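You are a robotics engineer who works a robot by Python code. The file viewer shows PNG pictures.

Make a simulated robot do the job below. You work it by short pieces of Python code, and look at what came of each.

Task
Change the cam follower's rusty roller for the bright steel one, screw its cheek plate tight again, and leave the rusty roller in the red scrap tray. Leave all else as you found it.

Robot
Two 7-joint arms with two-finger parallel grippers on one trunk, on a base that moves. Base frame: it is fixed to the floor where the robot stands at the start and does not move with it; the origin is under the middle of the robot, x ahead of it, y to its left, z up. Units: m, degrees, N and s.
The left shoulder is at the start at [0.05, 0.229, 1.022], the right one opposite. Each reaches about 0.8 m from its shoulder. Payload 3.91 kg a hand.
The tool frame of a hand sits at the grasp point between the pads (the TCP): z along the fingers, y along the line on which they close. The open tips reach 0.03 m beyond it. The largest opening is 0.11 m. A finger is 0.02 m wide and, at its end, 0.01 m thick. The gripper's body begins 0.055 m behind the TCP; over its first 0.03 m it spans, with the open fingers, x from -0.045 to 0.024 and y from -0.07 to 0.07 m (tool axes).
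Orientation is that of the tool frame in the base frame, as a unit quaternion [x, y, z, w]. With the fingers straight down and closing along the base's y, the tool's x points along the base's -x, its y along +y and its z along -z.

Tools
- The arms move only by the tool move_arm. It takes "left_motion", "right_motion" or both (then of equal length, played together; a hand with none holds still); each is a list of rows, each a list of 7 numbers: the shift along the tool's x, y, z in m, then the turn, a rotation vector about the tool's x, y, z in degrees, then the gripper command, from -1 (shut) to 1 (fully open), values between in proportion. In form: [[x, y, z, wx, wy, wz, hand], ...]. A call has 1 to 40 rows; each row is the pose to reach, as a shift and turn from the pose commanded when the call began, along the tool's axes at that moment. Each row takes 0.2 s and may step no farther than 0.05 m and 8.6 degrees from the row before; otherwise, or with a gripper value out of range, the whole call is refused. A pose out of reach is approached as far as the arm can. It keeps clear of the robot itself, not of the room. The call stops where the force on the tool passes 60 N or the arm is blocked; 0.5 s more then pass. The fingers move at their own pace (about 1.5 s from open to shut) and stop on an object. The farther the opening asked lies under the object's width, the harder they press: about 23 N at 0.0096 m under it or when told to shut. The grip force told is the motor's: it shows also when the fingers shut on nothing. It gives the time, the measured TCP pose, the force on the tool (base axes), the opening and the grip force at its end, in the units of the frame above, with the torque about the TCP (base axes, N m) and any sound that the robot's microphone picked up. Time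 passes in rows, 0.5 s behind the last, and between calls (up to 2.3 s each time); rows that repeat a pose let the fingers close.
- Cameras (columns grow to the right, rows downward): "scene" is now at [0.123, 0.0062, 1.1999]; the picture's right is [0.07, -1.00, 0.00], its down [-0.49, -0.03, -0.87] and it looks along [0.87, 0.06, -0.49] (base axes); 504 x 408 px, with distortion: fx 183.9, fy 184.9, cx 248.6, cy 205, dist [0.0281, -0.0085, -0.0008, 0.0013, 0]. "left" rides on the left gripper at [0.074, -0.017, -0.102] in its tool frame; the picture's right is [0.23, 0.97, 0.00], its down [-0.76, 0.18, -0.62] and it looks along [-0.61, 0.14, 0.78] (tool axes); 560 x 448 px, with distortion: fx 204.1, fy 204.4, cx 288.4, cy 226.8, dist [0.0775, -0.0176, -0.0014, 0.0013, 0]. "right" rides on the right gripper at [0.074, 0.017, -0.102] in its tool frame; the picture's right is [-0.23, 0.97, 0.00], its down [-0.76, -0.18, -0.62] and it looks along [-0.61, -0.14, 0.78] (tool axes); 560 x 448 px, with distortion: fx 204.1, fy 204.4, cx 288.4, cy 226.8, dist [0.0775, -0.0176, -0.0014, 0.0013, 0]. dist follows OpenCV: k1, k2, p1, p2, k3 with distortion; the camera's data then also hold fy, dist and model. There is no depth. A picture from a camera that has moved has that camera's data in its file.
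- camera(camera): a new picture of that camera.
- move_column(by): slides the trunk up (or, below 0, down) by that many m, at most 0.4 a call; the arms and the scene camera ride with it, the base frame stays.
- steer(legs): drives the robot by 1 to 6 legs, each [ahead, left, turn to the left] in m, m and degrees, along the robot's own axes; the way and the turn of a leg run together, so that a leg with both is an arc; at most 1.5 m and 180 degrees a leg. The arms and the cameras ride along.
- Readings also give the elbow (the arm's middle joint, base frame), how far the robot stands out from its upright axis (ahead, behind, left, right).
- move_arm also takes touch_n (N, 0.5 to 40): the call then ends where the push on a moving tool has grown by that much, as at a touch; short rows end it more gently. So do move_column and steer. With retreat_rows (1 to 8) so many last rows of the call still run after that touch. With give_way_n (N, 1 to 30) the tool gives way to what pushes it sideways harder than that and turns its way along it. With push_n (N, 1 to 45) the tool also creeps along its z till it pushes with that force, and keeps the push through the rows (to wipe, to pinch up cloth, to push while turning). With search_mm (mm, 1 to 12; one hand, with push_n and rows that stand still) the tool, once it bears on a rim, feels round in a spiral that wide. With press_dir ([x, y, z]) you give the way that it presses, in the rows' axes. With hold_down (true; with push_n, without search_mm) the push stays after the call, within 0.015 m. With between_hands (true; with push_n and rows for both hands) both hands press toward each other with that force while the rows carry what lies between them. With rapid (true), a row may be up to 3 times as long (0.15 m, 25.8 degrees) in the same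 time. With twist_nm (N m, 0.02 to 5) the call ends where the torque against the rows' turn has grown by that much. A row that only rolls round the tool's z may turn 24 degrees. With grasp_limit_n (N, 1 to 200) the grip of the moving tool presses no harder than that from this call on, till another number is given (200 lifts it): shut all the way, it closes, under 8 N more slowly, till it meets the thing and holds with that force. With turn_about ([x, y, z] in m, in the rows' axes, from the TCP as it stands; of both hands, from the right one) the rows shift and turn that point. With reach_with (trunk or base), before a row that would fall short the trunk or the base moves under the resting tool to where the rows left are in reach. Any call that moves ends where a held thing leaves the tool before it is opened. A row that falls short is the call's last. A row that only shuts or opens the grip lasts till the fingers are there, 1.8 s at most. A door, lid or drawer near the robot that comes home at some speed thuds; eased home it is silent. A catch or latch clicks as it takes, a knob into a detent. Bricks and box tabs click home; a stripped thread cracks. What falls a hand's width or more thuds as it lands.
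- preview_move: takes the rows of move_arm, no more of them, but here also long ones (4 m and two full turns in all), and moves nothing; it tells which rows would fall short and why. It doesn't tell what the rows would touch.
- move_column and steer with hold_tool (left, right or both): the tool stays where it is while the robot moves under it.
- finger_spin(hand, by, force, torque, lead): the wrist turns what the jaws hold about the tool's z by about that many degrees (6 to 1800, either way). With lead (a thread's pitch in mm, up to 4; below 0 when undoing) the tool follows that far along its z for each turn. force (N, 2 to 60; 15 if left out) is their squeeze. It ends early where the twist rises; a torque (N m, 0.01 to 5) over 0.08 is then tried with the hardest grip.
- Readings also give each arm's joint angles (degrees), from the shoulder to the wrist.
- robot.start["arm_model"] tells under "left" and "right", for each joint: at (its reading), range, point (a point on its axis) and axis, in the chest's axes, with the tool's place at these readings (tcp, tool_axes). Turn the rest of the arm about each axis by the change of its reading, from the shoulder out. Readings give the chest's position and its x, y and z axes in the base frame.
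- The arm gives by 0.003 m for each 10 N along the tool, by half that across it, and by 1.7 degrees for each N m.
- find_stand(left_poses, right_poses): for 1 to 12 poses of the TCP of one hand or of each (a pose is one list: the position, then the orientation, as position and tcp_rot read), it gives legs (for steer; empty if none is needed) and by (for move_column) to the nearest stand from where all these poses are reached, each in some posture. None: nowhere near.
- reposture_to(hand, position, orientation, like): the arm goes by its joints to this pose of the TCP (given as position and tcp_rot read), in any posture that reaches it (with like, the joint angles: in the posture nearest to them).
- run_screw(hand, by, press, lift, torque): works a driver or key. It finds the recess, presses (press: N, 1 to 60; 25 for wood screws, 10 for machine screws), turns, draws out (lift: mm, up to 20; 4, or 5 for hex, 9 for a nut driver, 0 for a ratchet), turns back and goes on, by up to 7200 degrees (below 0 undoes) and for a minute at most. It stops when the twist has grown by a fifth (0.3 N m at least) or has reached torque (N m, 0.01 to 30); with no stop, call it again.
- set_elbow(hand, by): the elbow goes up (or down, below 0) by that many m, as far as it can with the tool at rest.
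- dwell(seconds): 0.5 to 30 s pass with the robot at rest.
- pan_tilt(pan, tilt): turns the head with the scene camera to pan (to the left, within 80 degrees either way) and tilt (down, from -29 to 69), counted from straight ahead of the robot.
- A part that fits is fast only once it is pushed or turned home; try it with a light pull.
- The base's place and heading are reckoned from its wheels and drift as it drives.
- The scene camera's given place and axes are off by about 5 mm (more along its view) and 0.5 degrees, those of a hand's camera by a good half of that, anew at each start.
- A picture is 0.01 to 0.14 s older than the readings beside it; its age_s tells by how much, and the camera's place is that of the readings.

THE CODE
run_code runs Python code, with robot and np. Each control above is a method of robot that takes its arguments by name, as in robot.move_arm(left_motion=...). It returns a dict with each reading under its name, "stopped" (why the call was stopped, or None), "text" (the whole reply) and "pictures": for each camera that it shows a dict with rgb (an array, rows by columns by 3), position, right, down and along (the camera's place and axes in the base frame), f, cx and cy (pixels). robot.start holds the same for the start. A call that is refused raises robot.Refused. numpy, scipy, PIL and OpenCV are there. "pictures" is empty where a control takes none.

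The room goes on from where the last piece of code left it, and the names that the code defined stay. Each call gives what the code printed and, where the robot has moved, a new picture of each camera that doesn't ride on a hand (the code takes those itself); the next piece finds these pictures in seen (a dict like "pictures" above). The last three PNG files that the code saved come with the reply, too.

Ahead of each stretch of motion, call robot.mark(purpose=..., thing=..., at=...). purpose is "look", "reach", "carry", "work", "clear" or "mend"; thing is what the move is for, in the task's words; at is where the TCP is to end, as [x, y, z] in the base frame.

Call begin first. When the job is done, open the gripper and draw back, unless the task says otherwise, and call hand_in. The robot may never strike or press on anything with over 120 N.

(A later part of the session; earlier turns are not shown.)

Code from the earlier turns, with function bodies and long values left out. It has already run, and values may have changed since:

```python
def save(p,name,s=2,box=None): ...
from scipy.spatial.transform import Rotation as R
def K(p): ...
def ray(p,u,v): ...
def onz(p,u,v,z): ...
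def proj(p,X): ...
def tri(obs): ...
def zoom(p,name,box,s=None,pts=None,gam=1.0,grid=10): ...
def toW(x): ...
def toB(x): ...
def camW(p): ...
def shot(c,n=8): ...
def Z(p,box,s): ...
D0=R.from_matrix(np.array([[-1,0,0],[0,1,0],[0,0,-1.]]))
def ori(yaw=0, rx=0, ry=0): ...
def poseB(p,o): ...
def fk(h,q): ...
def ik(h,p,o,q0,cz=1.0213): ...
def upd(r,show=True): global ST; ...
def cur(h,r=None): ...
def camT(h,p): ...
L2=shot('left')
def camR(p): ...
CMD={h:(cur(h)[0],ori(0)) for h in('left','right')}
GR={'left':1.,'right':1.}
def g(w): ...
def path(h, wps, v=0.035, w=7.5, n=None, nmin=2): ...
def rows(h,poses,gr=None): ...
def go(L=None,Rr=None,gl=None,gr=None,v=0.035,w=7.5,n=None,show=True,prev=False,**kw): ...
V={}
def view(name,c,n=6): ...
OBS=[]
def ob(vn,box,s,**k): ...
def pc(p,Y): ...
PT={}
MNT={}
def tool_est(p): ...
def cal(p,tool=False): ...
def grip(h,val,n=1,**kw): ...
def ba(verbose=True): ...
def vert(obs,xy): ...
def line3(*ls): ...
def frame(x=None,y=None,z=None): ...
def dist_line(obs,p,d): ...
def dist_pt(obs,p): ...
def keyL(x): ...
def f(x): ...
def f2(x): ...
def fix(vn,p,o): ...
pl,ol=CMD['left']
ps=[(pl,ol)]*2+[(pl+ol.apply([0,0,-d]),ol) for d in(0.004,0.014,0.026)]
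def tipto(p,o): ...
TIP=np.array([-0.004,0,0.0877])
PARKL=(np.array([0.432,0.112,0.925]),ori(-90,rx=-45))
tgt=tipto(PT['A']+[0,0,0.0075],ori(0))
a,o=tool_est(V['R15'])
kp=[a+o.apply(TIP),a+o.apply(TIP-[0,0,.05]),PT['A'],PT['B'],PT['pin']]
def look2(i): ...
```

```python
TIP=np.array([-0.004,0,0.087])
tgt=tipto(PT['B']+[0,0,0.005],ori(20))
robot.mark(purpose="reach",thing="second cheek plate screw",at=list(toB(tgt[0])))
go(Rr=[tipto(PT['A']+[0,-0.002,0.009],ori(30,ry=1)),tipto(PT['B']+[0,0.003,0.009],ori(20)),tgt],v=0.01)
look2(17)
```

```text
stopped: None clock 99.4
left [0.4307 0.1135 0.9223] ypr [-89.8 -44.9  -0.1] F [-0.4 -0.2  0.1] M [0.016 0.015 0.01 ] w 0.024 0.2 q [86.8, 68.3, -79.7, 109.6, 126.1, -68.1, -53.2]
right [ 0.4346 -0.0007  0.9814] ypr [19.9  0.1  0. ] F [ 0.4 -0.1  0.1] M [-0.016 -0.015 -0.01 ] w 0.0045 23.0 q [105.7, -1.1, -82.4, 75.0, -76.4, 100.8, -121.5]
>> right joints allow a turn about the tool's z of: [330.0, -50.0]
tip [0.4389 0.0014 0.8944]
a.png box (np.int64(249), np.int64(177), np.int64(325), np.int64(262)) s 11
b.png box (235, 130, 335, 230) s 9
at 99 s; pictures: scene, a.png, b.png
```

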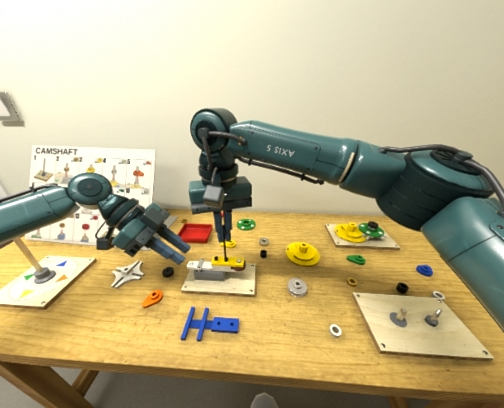

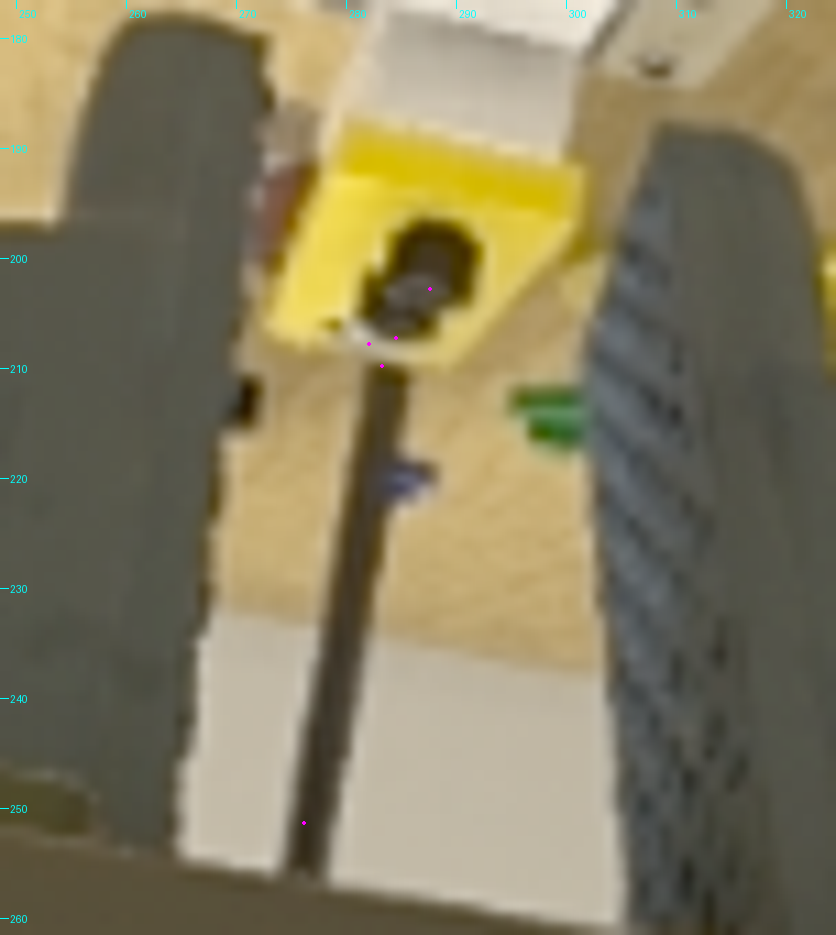

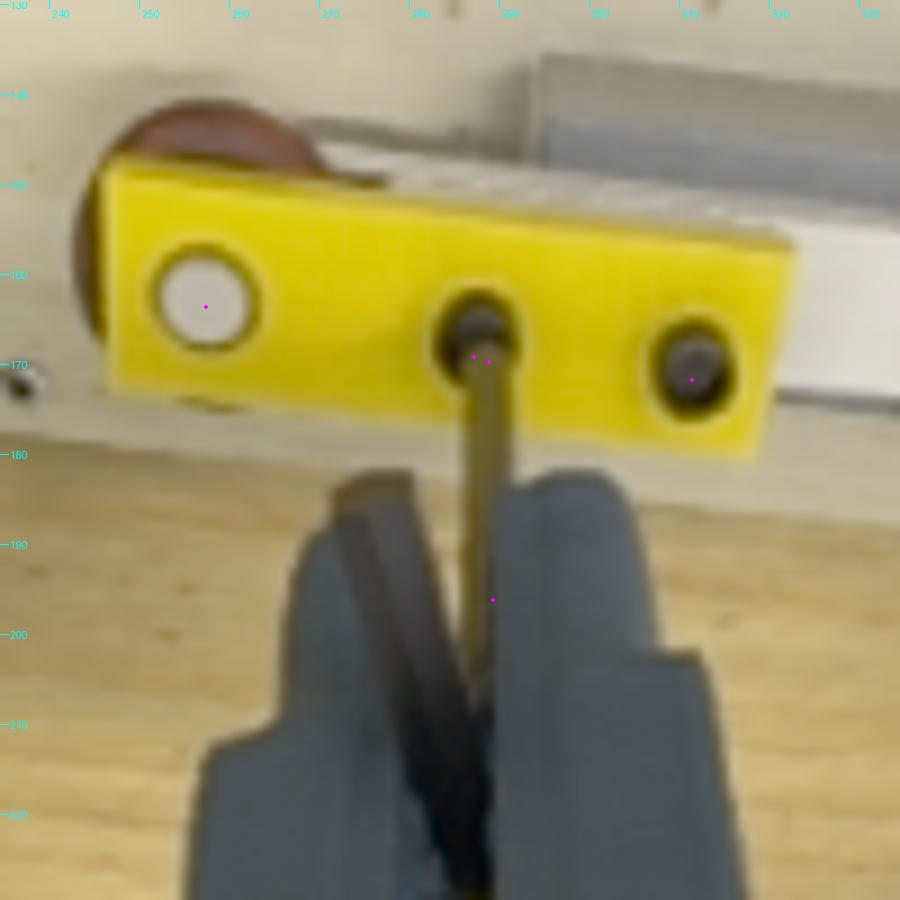

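```python
robot.mark(purpose="work",thing="second cheek plate screw",at=list(toB(tgt[0]-[0,0,0.008])))
upd(robot.run_screw(hand='right',by=-180,press=10,lift=5));CMD['right']=cur('right')
look2(18)
```

```text
stopped: None clock 122.2
left [0.4307 0.1135 0.9225] ypr [-90.  -44.8   0.1] F [-0.5 -0.5  0.2] M [-0.035  0.01  -0.01 ] w 0.024 0.0 q [86.8, 68.3, -79.6, 109.6, 126.2, -68.2, -53.2]
right [ 0.4393 -0.      0.9742] ypr [-62.    2.6   0.5] F [0.  0.5 0.4] M [0.029 0.04  0.05 ] w 0.0045 23.2 q [110.3, 0.8, -89.9, 76.3, -69.2, 92.6, -41.6]
>> turned: -179.0
tip [ 0.4407 -0.0006  0.8867]
a.png box (np.int64(249), np.int64(177), np.int64(325), np.int64(262)) s 11
b.png box (235, 130, 335, 230) s 9
at 122 s; pictures: scene, a.png, b.png
```

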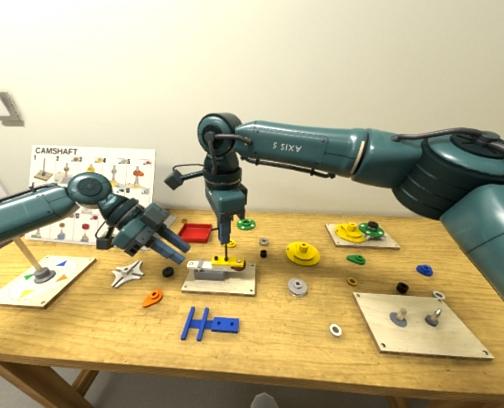

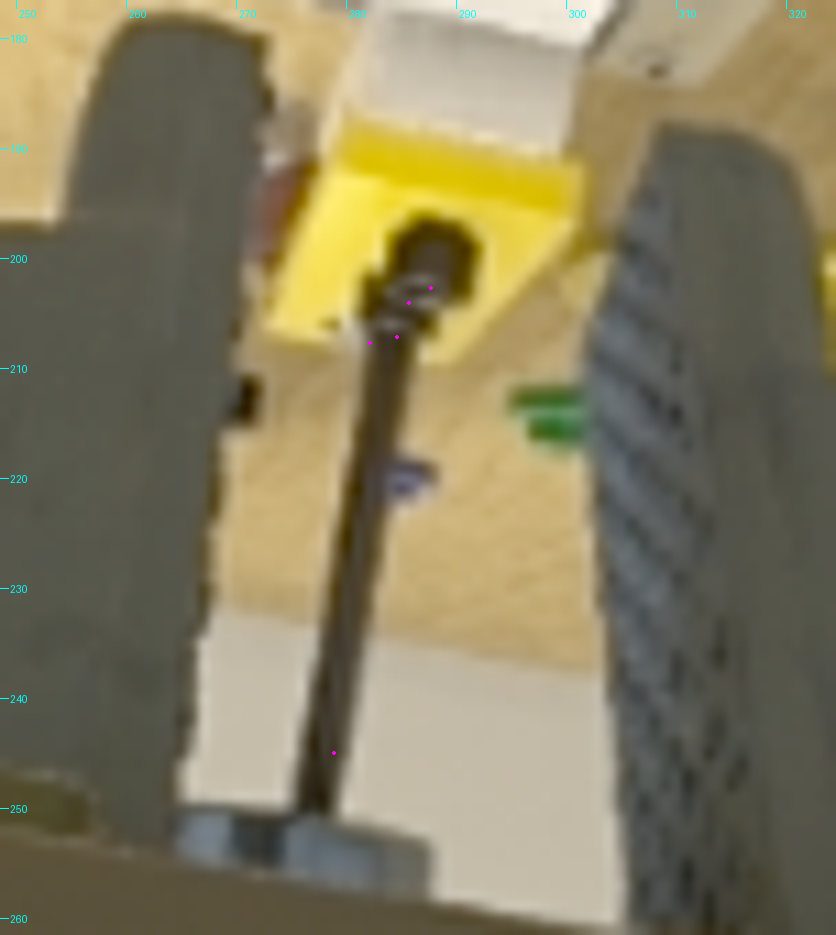

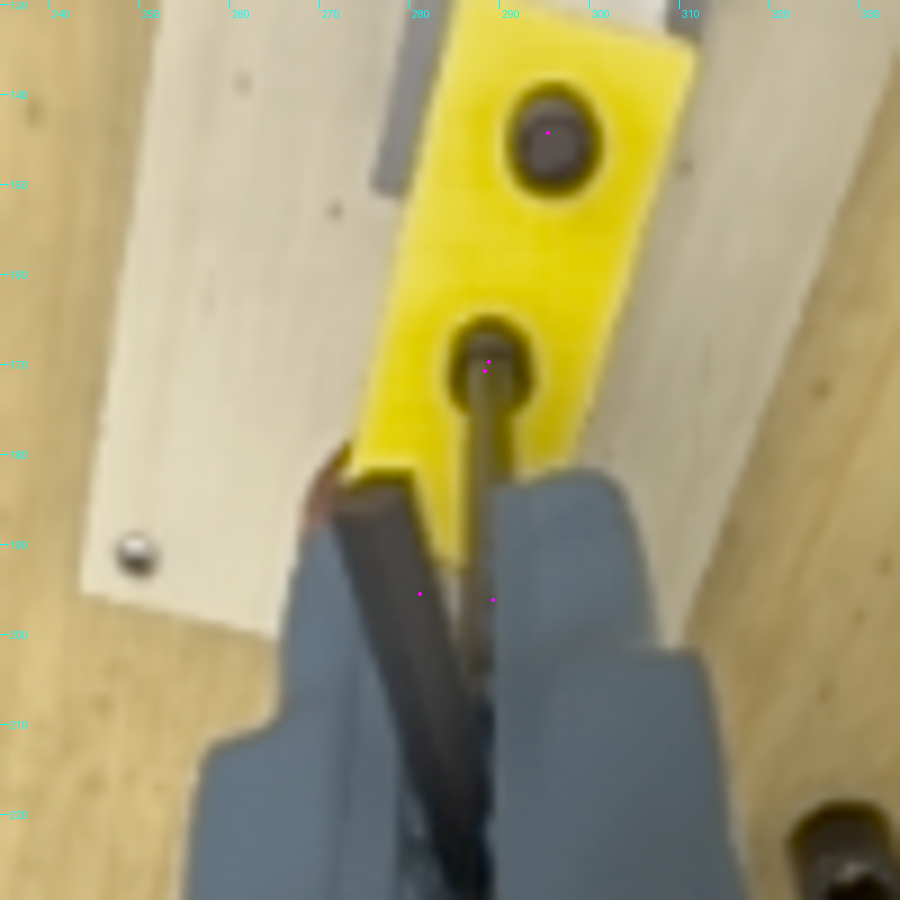

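```python
def pix(h,p,o,X): return pc(L2,MNT[h][1].inv().apply(o.inv().apply(np.array(X)-p)-MNT[h][0]))
T=[PT['A'],PT['A']+[0,0,.025],PT['B'],PT['pin']-[0,0,.02],PT['pin']+[0,0,.025],PT['h1b'],PT['h2b'],PT['h2b']+[0,0,.03],PT['roller']]
for p,o in[([0.37,-0.155,0.94],ori(40,rx=45)),([0.36,-0.15,0.93],ori(30,rx=55)),([0.41,-0.16,0.93],ori(55,rx=55)),([0.39,-0.16,0.94],ori(50,rx=55)),([0.37,-0.16,0.94],ori(10,rx=45))]:
    p=np.array(p);print(p,'tip',p+o.apply(TIP),'cam',p+o.apply(MNT['right'][0]));print(pix('right',p,o,T).round().tolist());print(ik('right',p-[0.01,-0.081,0],o,np.array([84.4,38.8,-64.5,130.5,-86.2,64.7,-114.9])))
save(V['R18'],'r.png')
```

```text
[ 0.37  -0.155  0.94 ] tip [ 0.3731 -0.0917  0.8803] cam [ 0.3014 -0.2528  0.9877]
[[320.0, 212.0], [331.0, 223.0], [311.0, 214.0], [288.0, 205.0], [309.0, 227.0], [324.0, 116.0], [312.0, 112.0], [330.0, 126.0], [209.0, 262.0]]
(array([  73.,   53.,  -59.,  125.,  -73.,   67., -151.]), np.float64(0.0), array([ 0.2442, -0.4667,  0.9734]))
[ 0.36 -0.15  0.93] tip [ 0.3635 -0.0776  0.8817] cam [ 0.2863 -0.2475  0.9702]
[[315.0, 206.0], [328.0, 215.0], [307.0, 211.0], [282.0, 209.0], [308.0, 227.0], [297.0, 112.0], [285.0, 112.0], [307.0, 123.0], [219.0, 281.0]]
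(array([  65.,   58.,  -58.,  129.,  -71.,   56., -147.]), np.float64(0.0), array([ 0.2184, -0.4817,  0.9555]))
[ 0.41 -0.16  0.93] tip [ 0.4123 -0.0869  0.8828] cam [ 0.3529 -0.2741  0.9465]
[[311.0, 189.0], [321.0, 202.0], [305.0, 190.0], [285.0, 177.0], [306.0, 204.0], [340.0, 83.0], [335.0, 73.0], [353.0, 95.0], [177.0, 230.0]]
(array([  40.,   26.,  -17.,  118.,  -90.,   95., -172.]), np.float64(1.6), array([ 0.2433, -0.3613,  0.8172]))
[ 0.39 -0.16  0.94] tip [ 0.3926 -0.087   0.8926] cam [ 0.3286 -0.2711  0.9607]
[[302.0, 192.0], [313.0, 204.0], [295.0, 194.0], [273.0, 183.0], [296.0, 207.0], [318.0, 90.0], [310.0, 82.0], [329.0, 101.0], [178.0, 240.0]]
(array([  64.,   55.,  -53.,  122.,  -69.,   62., -171.]), np.float64(0.0), array([ 0.2277, -0.4726,  0.9462]))
[ 0.37 -0.16  0.94] tip [ 0.3739 -0.098   0.879 ] cam [ 0.2928 -0.2302  1.0153]
[[356.0, 188.0], [373.0, 193.0], [347.0, 194.0], [319.0, 197.0], [347.0, 209.0], [314.0, 97.0], [299.0, 100.0], [320.0, 102.0], [277.0, 276.0]]
(array([  75.,   55.,  -62.,  126.,  -71.,   66., -122.]), np.float64(0.0), array([ 0.239 , -0.4724,  0.9815]))
at 122 s; pictures: r.png
```

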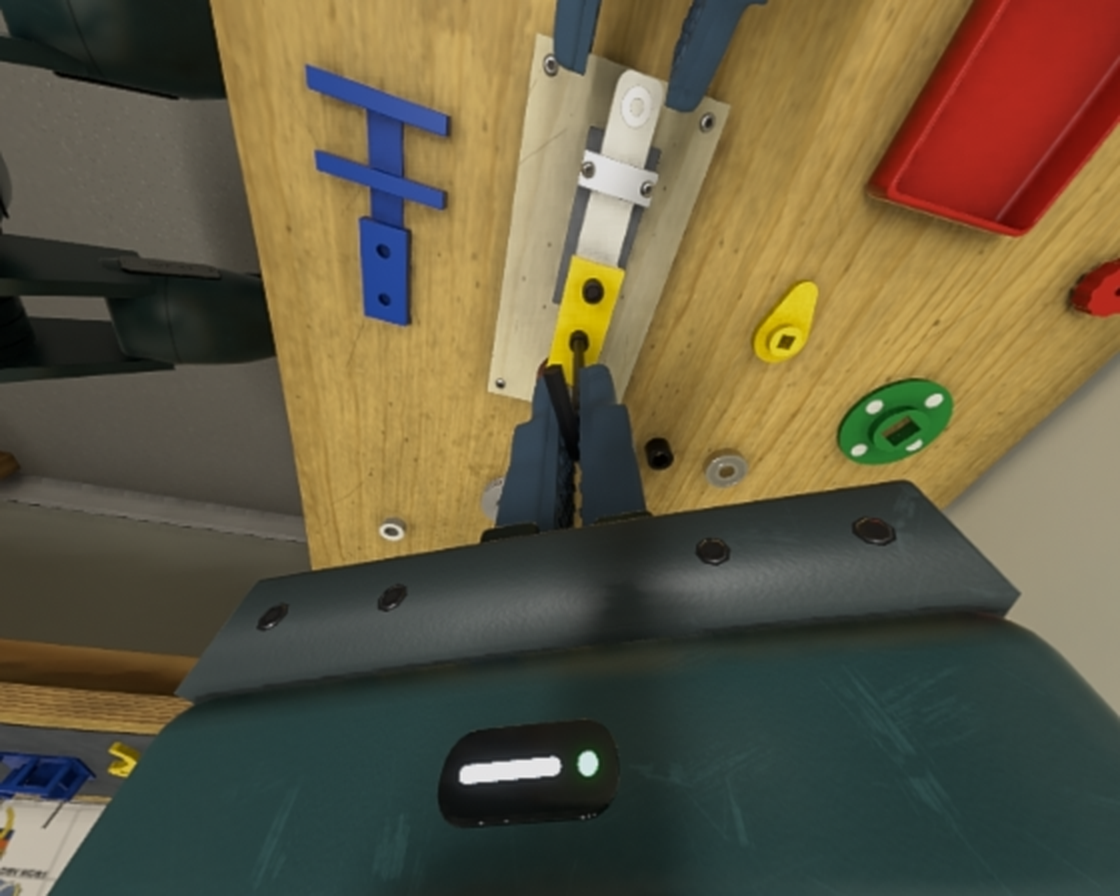

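```python
def play(h,ps,gr=None,show=True,**kw):
    rw=rows(h,ps,gr);r=upd(robot.move_arm(**{h+'_motion':rw},**kw),show);GR[h]=rw[-1][6]
    CMD[h]=ps[-1] if not (r['stopped'] or 'push_n' in kw or 'give_way_n' in kw) else cur(h);return r
p0,o0=CMD['right'];c=p0+o0.apply(TIP)
def about(p0,o0,c,a,dz=0):
    Q=R.from_euler('z',a,degrees=True);return c+Q.apply(p0-c)+[0,0,dz],Q*o0
ps=[about(p0,o0,c,a,a/360*0.001) for a in np.linspace(8,80,10)]
play('right',ps,twist_nm=0.25)
PARKR=(np.array([0.385,-0.15,0.92]),ori(15,rx=50))
print(pix('right',*PARKR,T).round().tolist())
robot.mark(purpose="clear",thing="hex key",at=list(toB(PARKR[0])))
p0,o0=CMD['right']
go(Rr=[(p0+[0,0,0.014],o0)],v=0.005,touch_n=8)
if not ST['stopped']:
    hov=(PT['A']+[0,0,0.03+0.02],ori(-135))
    robot.mark(purpose="reach",thing="first cheek plate screw",at=list(toB(PT['A']+[0,0,0.026])))
    go(Rr=[tipto([0.42,-0.06,0.905],ori(17,rx=18)),PARKR],L=[([0.436,0.075,0.935],ori(-110,rx=-25))],w=7)
    go(L=[hov],gl=g(0.019),w=7)
    view('L19','left');view('R19','right')
    kp=[PT[k] for k in('A','B','pin','pl_nl','pl_fl','pl_nr','sn','sf','pivot','nr','fr','h1b','h2b')]
    zoom(cal('L19'),'a.png',(200,80,380,260),6,pts=kp,gam=0.7)
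    zoom(cal('R19'),'b.png',(280,60,440,240),6,pts=kp,gam=0.7)
```

```text
stopped: None clock 124.6
left [0.4306 0.1136 0.9223] ypr [-90.  -44.8   0.1] F [0.1 0.  0.9] M [0.007 0.013 0.02 ] w 0.024 0.0 q [86.8, 68.3, -79.6, 109.6, 126.2, -68.2, -53.2]
right [ 0.4404 -0.0013  0.9748] ypr [18.3 -0.2  2.5] F [ 0.6  1.5 -0.2] M [ 0.057 -0.014 -0.01 ] w 0.0045 23.5 q [105.2, -1.6, -83.3, 72.5, -74.7, 101.1, -121.8]
>> right joints allow a turn about the tool's z of: [330.0, -50.0]
[[351.0, 188.0], [369.0, 194.0], [343.0, 194.0], [314.0, 196.0], [346.0, 210.0], [313.0, 85.0], [299.0, 87.0], [324.0, 90.0], [264.0, 281.0]]
stopped: None clock 125.9
left [0.4307 0.1135 0.9223] ypr [-90.  -44.8   0.1] F [0.6 0.5 0.1] M [0.001 0.032 0.01 ] w 0.024 0.0 q [86.8, 68.3, -79.6, 109.6, 126.2, -68.2, -53.2]
right [ 0.4403 -0.0011  0.9905] ypr [18.  -0.3  2.5] F [ 0.   0.  -0.2] M [-0.007 -0.013 -0.02 ] w 0.0045 22.9 q [106.6, -2.3, -82.5, 70.7, -73.9, 102.5, -122.2]
>> right joints allow a turn about the tool's z of: [330.0, -50.0]
stopped: None clock 128.2
left [0.4362 0.0756 0.9336] ypr [-109.8  -25.    -0.1] F [-0.  -0.2  0.7] M [-0.029 -0.009 -0.01 ] w 0.024 0.0 q [95.0, 54.7, -80.9, 110.0, 111.0, -80.4, -53.3]
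right [ 0.3864 -0.1509  0.9219] ypr [15.3 50.   0.3] F [-0.4 -1.6 -0.2] M [0.042 0.034 0.03 ] w 0.0045 23.0 q [72.8, 55.0, -65.9, 122.8, -70.6, 58.4, -133.8]
>> left joints allow a turn about the tool's z of: [120.0, -230.0]
>> right joints allow a turn about the tool's z of: [360.0, -40.0]
stopped: None clock 130.1
left [0.4397 0.0252 0.9406] ypr [-135.    -0.     0.3] F [ 0.2  0.5 -0.3] M [ 0.006 -0.019  0.03 ] w 0.0191 0.0 q [103.6, 32.9, -87.3, 102.7, 103.6, -97.4, -64.0]
right [ 0.3864 -0.151   0.9218] ypr [15.4 49.9  0.4] F [-0.1  0.4 -0.2] M [-0.003  0.01  -0.01 ] w 0.0045 23.7 q [73.0, 55.0, -65.9, 122.7, -70.5, 58.6, -133.7]
>> left joints allow a turn about the tool's z of: [110.0, -260.0]
a.png box (200, 80, 380, 260) s 6
b.png box (280, 60, 440, 240) s 6
at 130 s; pictures: scene, a.png, b.png
```

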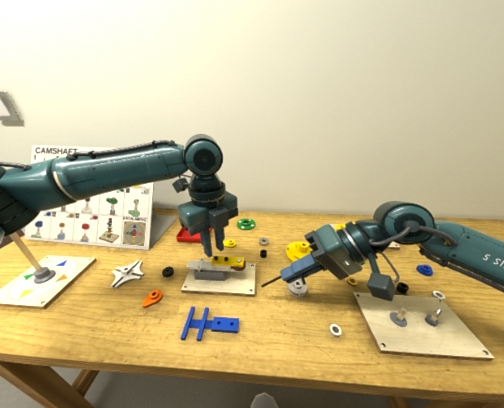

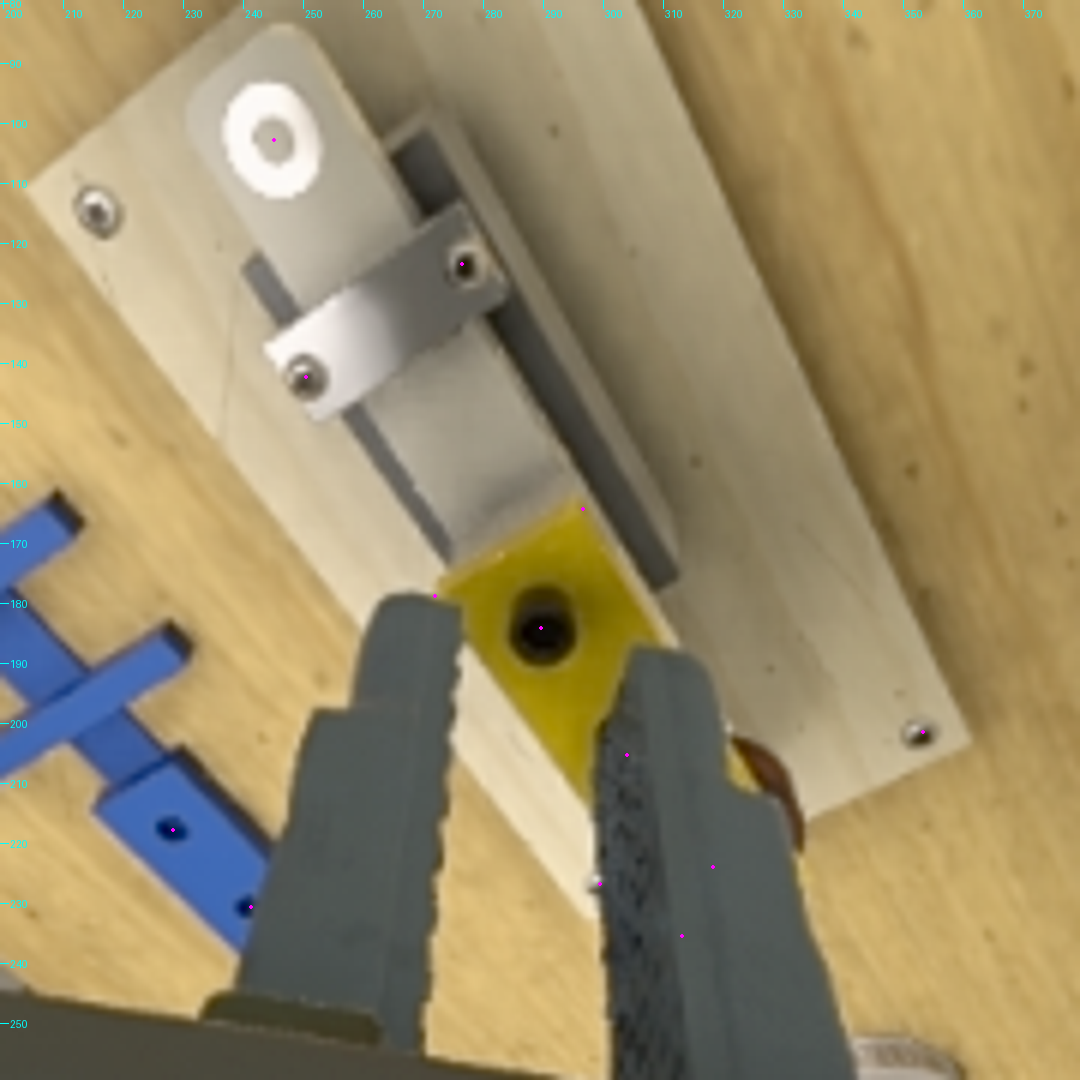

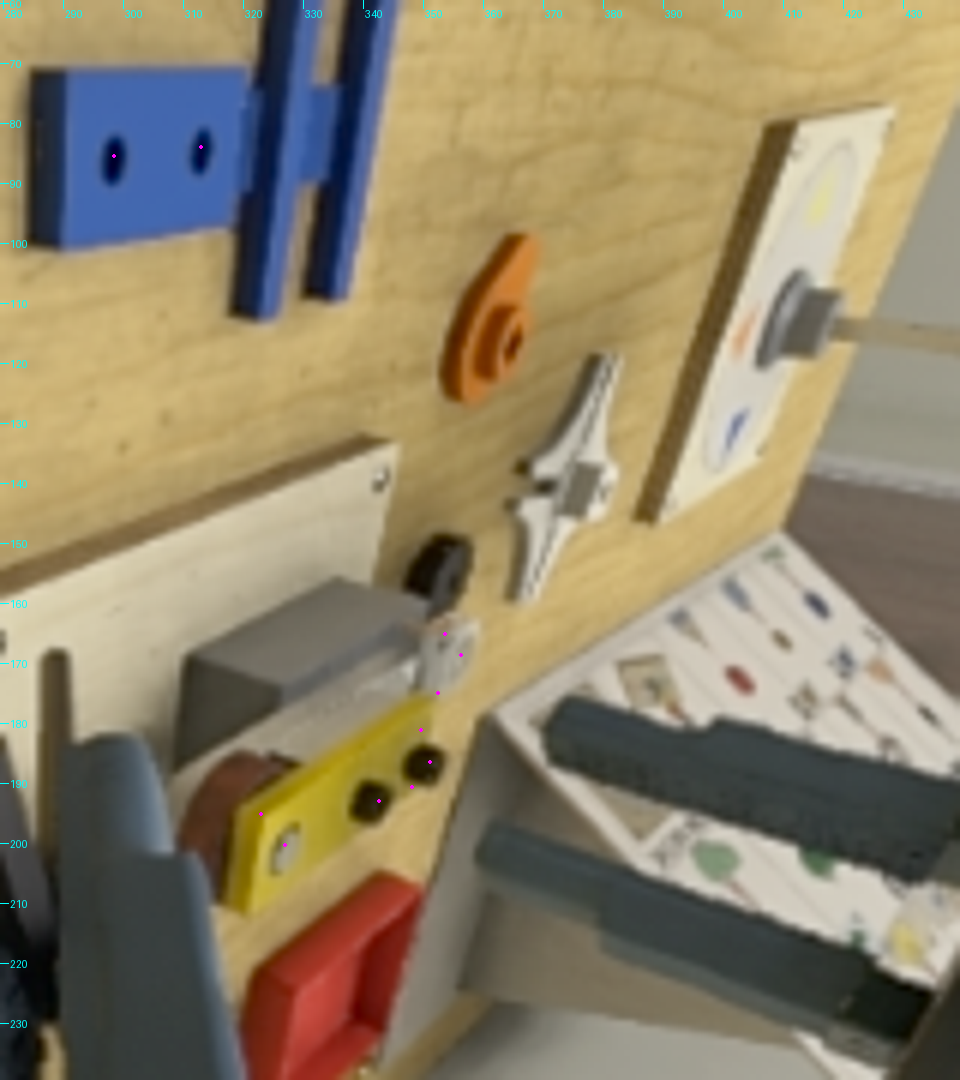

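```python
ob('L19',(200,80),6,pivot=(272,140),nl=(98,213),sn=(305,377),sf=(464,265),fr=(919,734),h1b=(172,829),cnl=(22,189),bnlb=(93,808),r2frb=(174,666),cfr=(974,742))
ob('R19',(280,60),6,h2b=(113,160),h1b=(201,151),bnrb=(66,68),bfrb=(62,250),nl=(380,478),cnl=(398,446),pin=(287,850),org=(515,344),pl_nr=(247,826),pl_fr=(245,914))
ob('R18',(235,130),9,nr=(136,555),cnr=(80,594),pl_fl=(697,57))
ob('R17',(235,130),9,pin=(205,297),pl_nr=(106,165),pl_fr=(106,393),pl_fl=(753,460),pl_nl=(797,249),fr=(24,384))
ob('R16',(235,130),9,sn=(856,298),sf=(763,495),fl=(837,580),pl_nl=(611,260))
SIG=[.7,.7,1.,.12,.12,.12]
ba(['A','B','pin','h1b','h2b','pl_nr','pl_fr','pl_nl','pl_fl','roller'])
zl=Z(cal('L19'),(200,80),6);print(onz(*zl(543,633),PT['A'][2]+0.0013),V['L19']['fit'][0],CMD['left'][0])
a,o=V['L19']['fit'];fc=[a+o.apply([sx*.0096,sy*.0105,.0295]) for sx in(1,-1) for sy in(1,-1)]
zoom(cal('R19'),'b.png',(300,160,400,225),12,pts=fc+[PT[k] for k in('A','B','pin','pl_nl','pl_fl','pl_nr','pl_fr')],gam=0.6)
```

```text
L10 rms 0.22 d [-0.56 -0.   -0.28  0.    0.03 -0.02] []
L13 rms 0.14 d [-0.4   0.17 -0.13  0.01  0.01 -0.06] []
L14 rms 0.14 d [ 0.48  0.48 -0.33  0.05  0.03 -0.02] []
L19 rms 0.41 d [ 0.19  0.05  0.42 -0.02  0.01  0.06] [('r2frb', array([1.4, 0. ]))]
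L2 rms 0.21 d [-0.2  -0.6   0.92 -0.03  0.05 -0.03] []
L3 rms 0.24 d [-0.04 -0.35  0.42 -0.01 -0.03 -0.04] [('pl_fl', array([0.2, 0.8]))]
L4 rms 0.21 d [ 0.5  -0.2  -0.13 -0.14  0.09  0.  ] []
L6 rms 0.21 d [-0.55  0.23 -0.86  0.04 -0.03  0.07] []
L7 rms 0.23 d [ 0.54 -0.16 -0.57 -0.03  0.02  0.04] []
L8 rms 0.18 d [ 0.15  0.01 -0.4  -0.01 -0.    0.05] []
L9 rms 0.13 d [ 0.27 -0.28  0.14 -0.01 -0.01  0.  ] []
R10 rms 0.15 d [ 0.01 -0.54  0.09  0.01 -0.   -0.14] []
R14 rms 0.17 d [-0.34 -0.62  0.58  0.    0.01 -0.01] []
R16 rms 0.17 d [ 0.15  0.3  -0.35 -0.    0.   -0.  ] []
R17 rms 0.31 d [ 1.17 -0.14 -0.04 -0.01 -0.02  0.  ] []
R18 rms 0.2 d [-0.41  0.27 -0.29  0.03  0.03 -0.04] []
R19 rms 0.54 d [-0.39  0.58  0.08 -0.05 -0.04  0.07] [('cnl', array([ 0.1, -0.9])), ('pl_nr', array([ 1.3, -1.4])), ('pl_fr', array([0., 1.]))]
R2 rms 0.15 d [ 0.08 -0.09  0.39  0.03  0.02  0.04] []
R6 rms 0.27 d [-0.44  0.7  -0.12  0.07 -0.05  0.01] []
R9 rms 0.2 d [ 0.08  0.18  0.3   0.02 -0.01  0.03] []
S2 rms 0.11 d [-0.14 -0.05  0.32  0.02  0.01  0.  ] []
S6 rms 0.14 d [ 0.04  0.05 -0.14 -0.02 -0.02 -0.  ] []
mount [ 0.98 -0.29 -1.98  0.01  0.1  -0.15  1.27 -0.14 -0.9  -0.15 -0.06 -0.25
 -0.47 -0.73  1.01 -8.69 -0.46  7.43 -0.   -0.16  0.07] [0.39 0.3  0.58 0.08 0.09 0.09 0.44 0.41 0.63 0.11 0.1  0.1  0.14 0.6
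 0.19 1.42 1.83 1.98 0.23 0.23 0.16]
A [0.4399 0.024  0.8906] [0.3 0.3 0.5]
B [ 0.44   -0.0003  0.8906] [0.3 0.3 0.5]
h1b [ 0.33   -0.0017  0.8288] [0.3 0.3 0.5]
h2b [ 0.3302 -0.0275  0.8288] [0.3 0.3 0.5]
pin [ 0.4402 -0.0301  0.8855] [0.3 0.3 0.5]
pl_fl [0.4521 0.0335 0.8845] [0.3 0.3 0.5]
pl_fr [ 0.4524 -0.0411  0.8852] [0.4 0.4 0.6]
pl_nl [0.4282 0.0334 0.8846] [0.3 0.3 0.5]
pl_nr [ 0.4286 -0.0417  0.8838] [0.3 0.4 0.6]
roller [ 0.5848 -0.0924  0.8294] [0.7 0.6 0.7]
[0.4403 0.0237 0.8919] [0.44   0.0259 0.9412] [0.4399 0.0241 0.9407]
b.png box (300, 160, 400, 225) s 12
at 130 s; pictures: b.png
```

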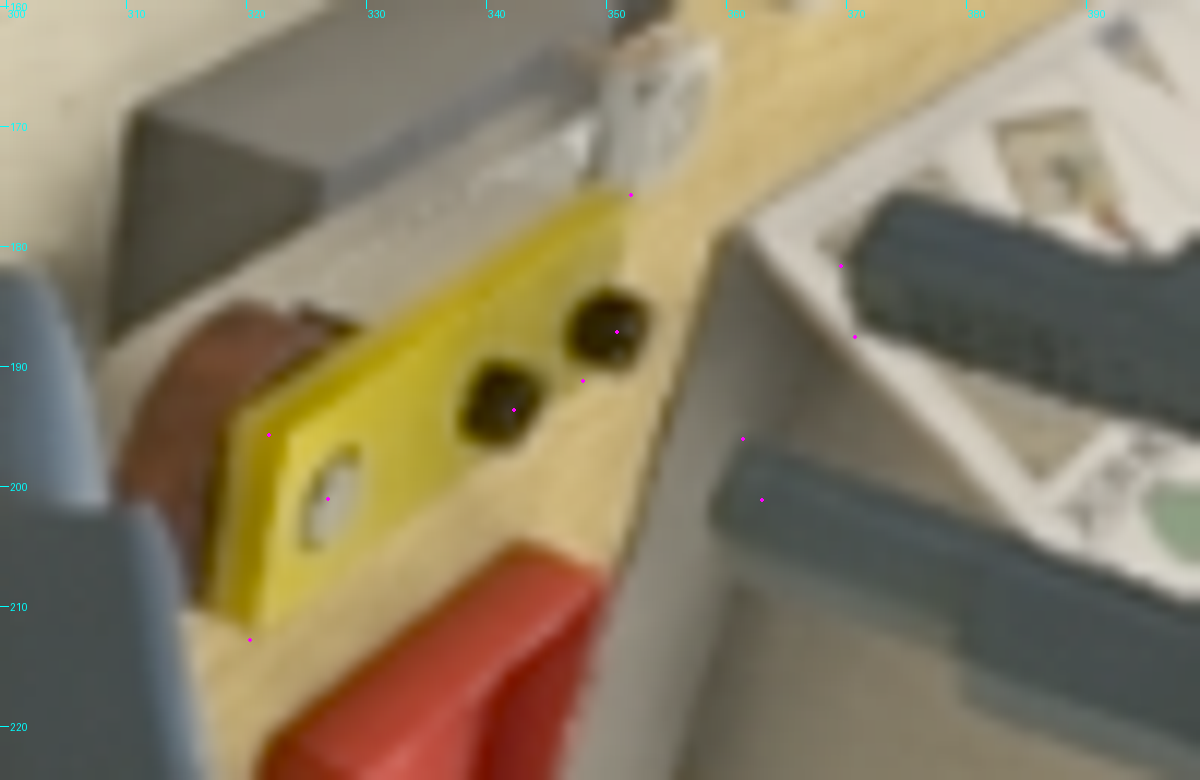

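```python
OBS[:]=[o for o in OBS if o[:2] not in(('R19','pl_nr'),('R19','pl_fr'),('L19','r2frb'))]
def sync(vn):
    # take the pose seen in the picture as the commanded one
    h=V[vn]['cam'];a,o=V[vn].get('fit') or tool_est(V[vn]);CMD[h]=(a.copy(),CMD[h][1]);print('sync',h,a,(o*D0.inv()).as_euler('zxy',degrees=True).round(2))
sync('L19')
AX=np.array([0.4401,0.0239]);BX=np.array([0.4401,-0.0002]);PX=np.array([0.4402,-0.0301])
go(L=[([*AX,0.926],ori(-135)),([*AX,0.9168],ori(-135))],v=0.01,touch_n=6)
view('L20','left');view('R20','right')
zoom(cal('L20'),'a.png',(240,150,340,250),9,gam=0.5,pts=[PT['A']+[0,0,.0013],PT['sn'],PT['sf']])
robot.mark(purpose="work",thing="first cheek plate screw",at=list(toB([*AX,0.922])))
upd(robot.finger_spin(hand='left',by=-180,lead=-1.0));CMD['left']=cur('left')
view('L21','left');view('R21','right')
zoom(cal('L21'),'b.png',(240,150,340,250),9,gam=0.5,pts=[PT['A']+[0,0,.0018],PT['sn'],PT['sf']])
zoom(cal('R21'),'c.png',(300,160,400,225),10,gam=0.6)
```

```text
sync left [0.44   0.0259 0.9412] [-134.95   -0.01    0.2 ]
stopped: None clock 131.5
left [0.4388 0.0236 0.9146] ypr [-134.9    0.     0.2] F [-0.2  0.6  0.5] M [-0.038 -0.012 -0.04 ] w 0.0191 0.0 q [101.0, 33.2, -88.5, 104.2, 100.9, -95.0, -63.3]
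right [ 0.3865 -0.151   0.9218] ypr [15.4 49.9  0.4] F [-0.1  0.7  0. ] M [-0.048 -0.015  0.01 ] w 0.0045 23.4 q [73.0, 55.0, -65.9, 122.7, -70.6, 58.6, -133.7]
>> left joints allow a turn about the tool's z of: [110.0, -240.0]
a.png box (240, 150, 340, 250) s 9
stopped: None clock 137.2
left [0.4408 0.0244 0.9172] ypr [45.5  0.   0.2] F [ 0.2  0.2 -0.7] M [0.   0.   0.01] w 0.016 0.1 q [105.0, 33.0, -93.1, 103.6, 103.5, -92.1, 116.0]
right [ 0.3865 -0.151   0.9218] ypr [15.4 49.9  0.4] F [-0.  -0.2  0.5] M [ 0.015 -0.016  0.04 ] w 0.0045 22.7 q [73.0, 55.0, -65.9, 122.7, -70.6, 58.6, -133.7]
>> fingers rolled: -180.0
>> strokes: 2
b.png box (240, 150, 340, 250) s 9
c.png box (300, 160, 400, 225) s 10
at 137 s; pictures: scene, a.png, b.png, c.png
```

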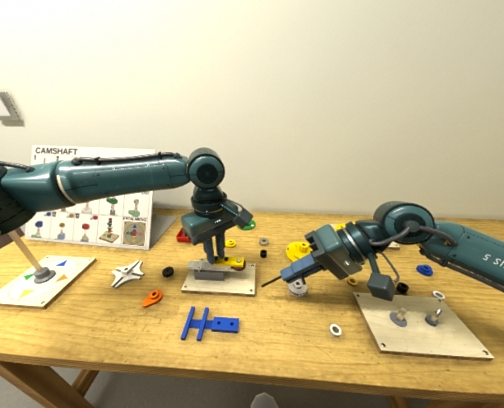

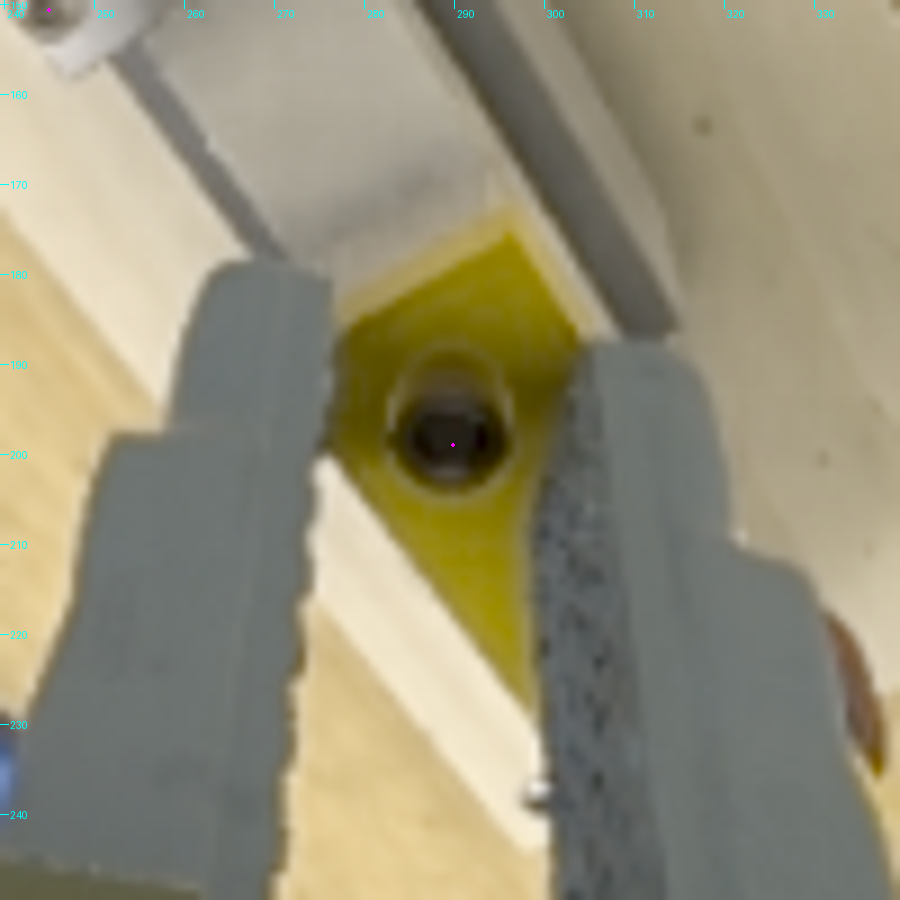

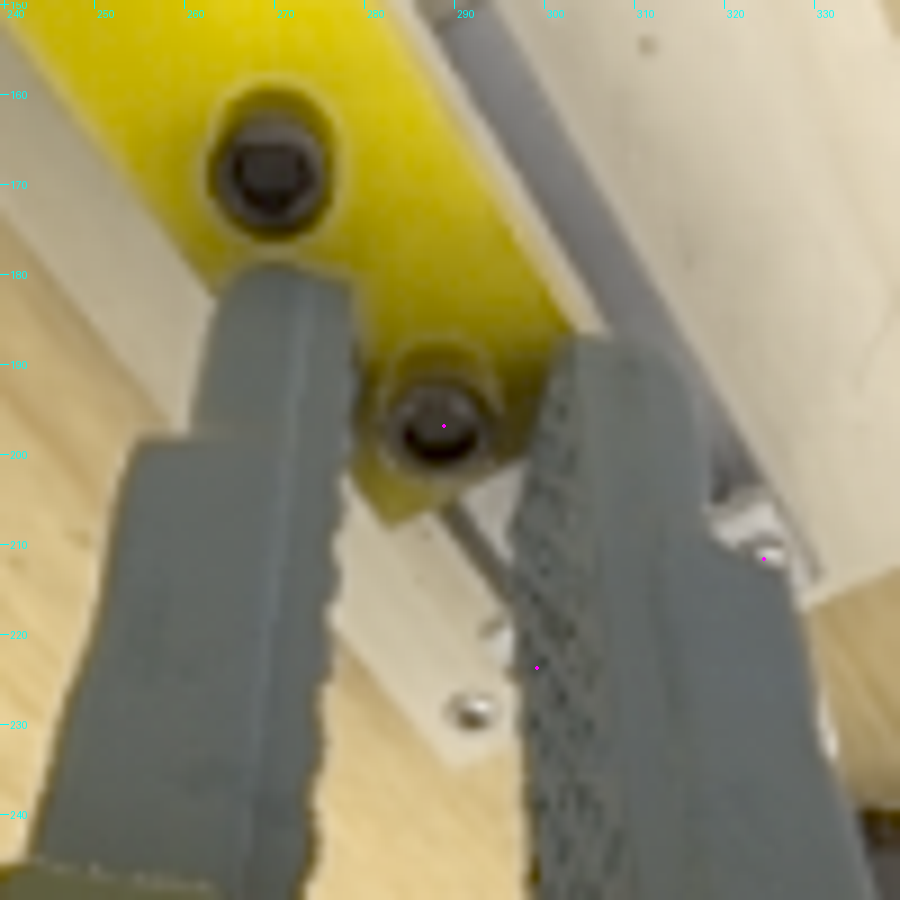

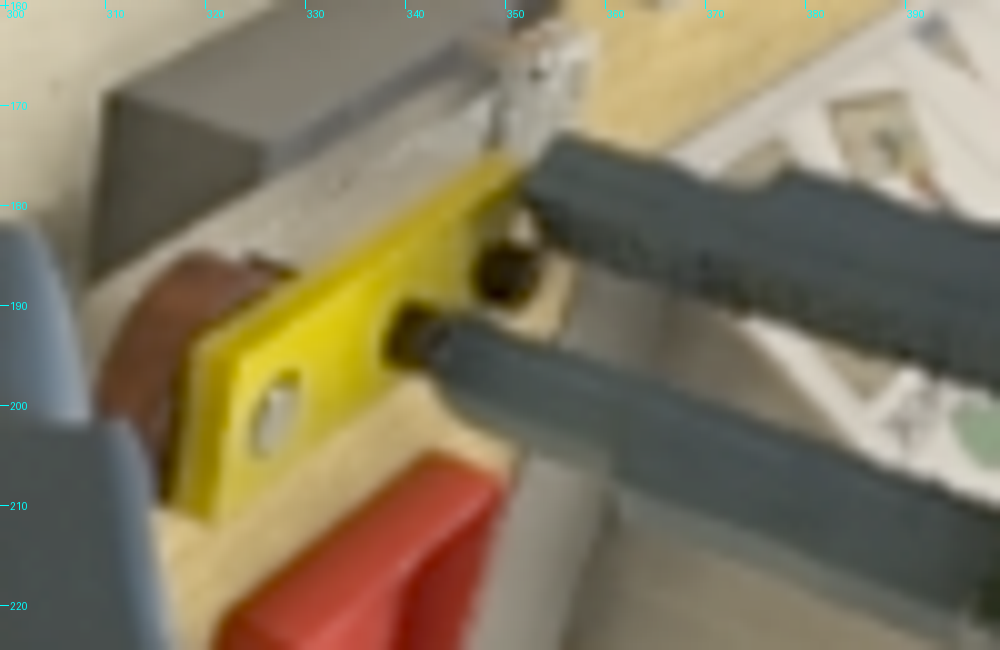

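```python
upd(robot.finger_spin(hand='left',by=-1800,lead=-0.8));CMD['left']=cur('left')
def look3(i,rb=(300,160,400,225),lb=(240,150,340,250),pts=None):
    view(f'L{i}','left');view(f'R{i}','right');V[f'R{i}']['fit']=V['R19']['fit']
    zoom(cal(f'L{i}'),'a.png',lb,int(900/(lb[2]-lb[0])),gam=0.5,pts=pts)
    zoom(cal(f'R{i}'),'b.png',rb,int(1100/(rb[2]-rb[0])),gam=0.6,pts=pts)
look3(22)
```

```text
stopped: it has come off its thread and is still held clock 182.6
left [0.4403 0.0235 0.923 ] ypr [85.6 -0.8  0.2] F [ 0.3 -0.6 -0.3] M [-0.026 -0.018  0.02 ] w 0.0087 15.7 q [91.2, 32.1, -75.2, 103.7, 95.1, -104.2, 158.1]
right [ 0.3864 -0.151   0.9217] ypr [15.4 49.9  0.4] F [ 0.3 -0.  -0.2] M [0.   0.   0.01] w 0.0045 23.1 q [72.9, 55.0, -65.9, 122.8, -70.6, 58.5, -133.7]
>> fingers rolled: -760.0
>> strokes: 5
>> stopped: it has come off its thread and is still held
a.png box (240, 150, 340, 250) s 9
b.png box (300, 160, 400, 225) s 11
at 183 s; pictures: scene, a.png, b.png
```

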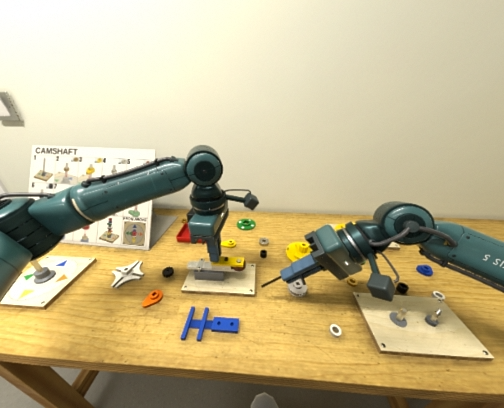

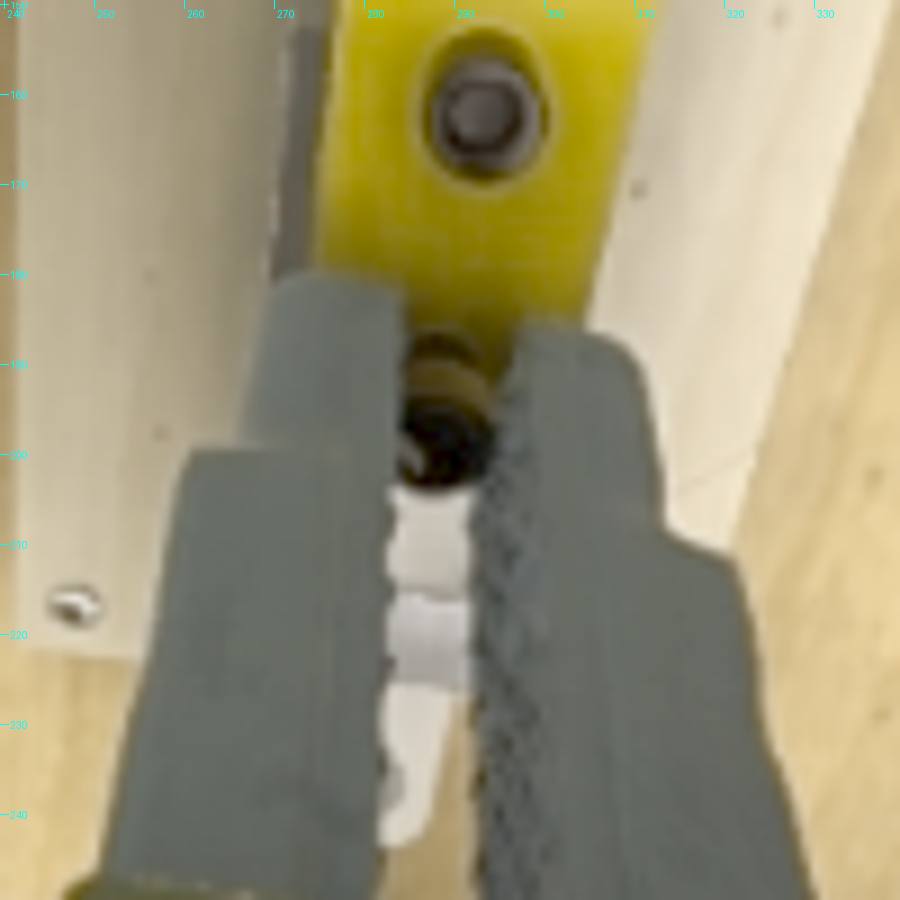

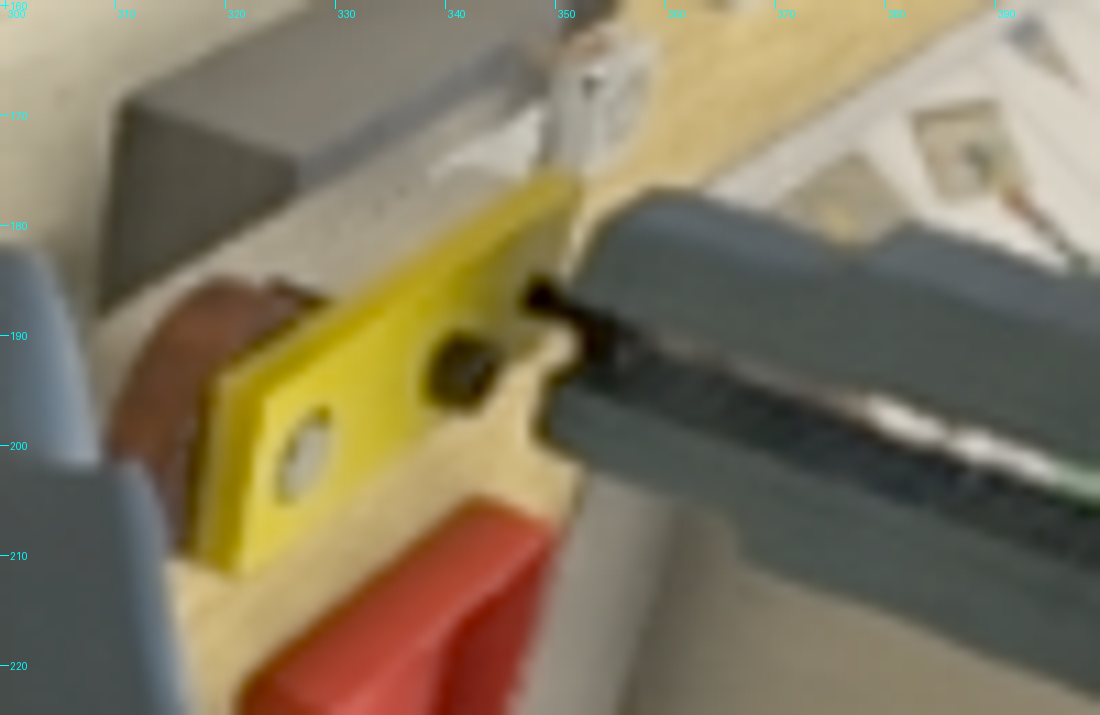

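```python
H1=PT['h1b'].copy();H2=PT['h2b'].copy()
robot.mark(purpose="carry",thing="first cheek plate screw",at=list(toB(H1+[0,0,0.033])))
p0,o0=CMD['left']
go(L=[(p0+[0,0,0.012],o0),([0.41,0.018,0.935],ori(62)),(H1+[0.005,0,0.065],ori(5)),(H1+[0,0,0.046],ori(0))],v=0.016,w=7.5)
a,o=CMD['left']
look3(23,rb=(270,55,370,130),lb=(230,130,350,250),pts=[H1,H2,a+o.apply([0,0,.0382]),a+o.apply([0,0,.0252])]+[PT[k] for k in('bnrb','bnlb','bfrb','bflb')])
```

```text
stopped: None clock 185.8
left [ 0.3313 -0.0007  0.8758] ypr [ 0.2  0.3 -0.2] F [ 0.3 -0.3  0.8] M [0.013 0.025 0.03 ] w 0.0185 0.0 q [88.9, 32.0, -80.2, 126.4, 94.5, -98.2, 94.9]
right [ 0.3865 -0.151   0.9218] ypr [15.4 49.9  0.4] F [-0.2 -0.1  0.3] M [-0.003  0.01  -0.01 ] w 0.0045 23.1 q [72.8, 55.0, -66.0, 122.8, -70.7, 58.5, -133.8]
>> left joints allow a turn about the tool's z of: [260.0, -80.0]
a.png box (230, 130, 350, 250) s 7
b.png box (270, 55, 370, 130) s 11
at 186 s; pictures: scene, a.png, b.png
```

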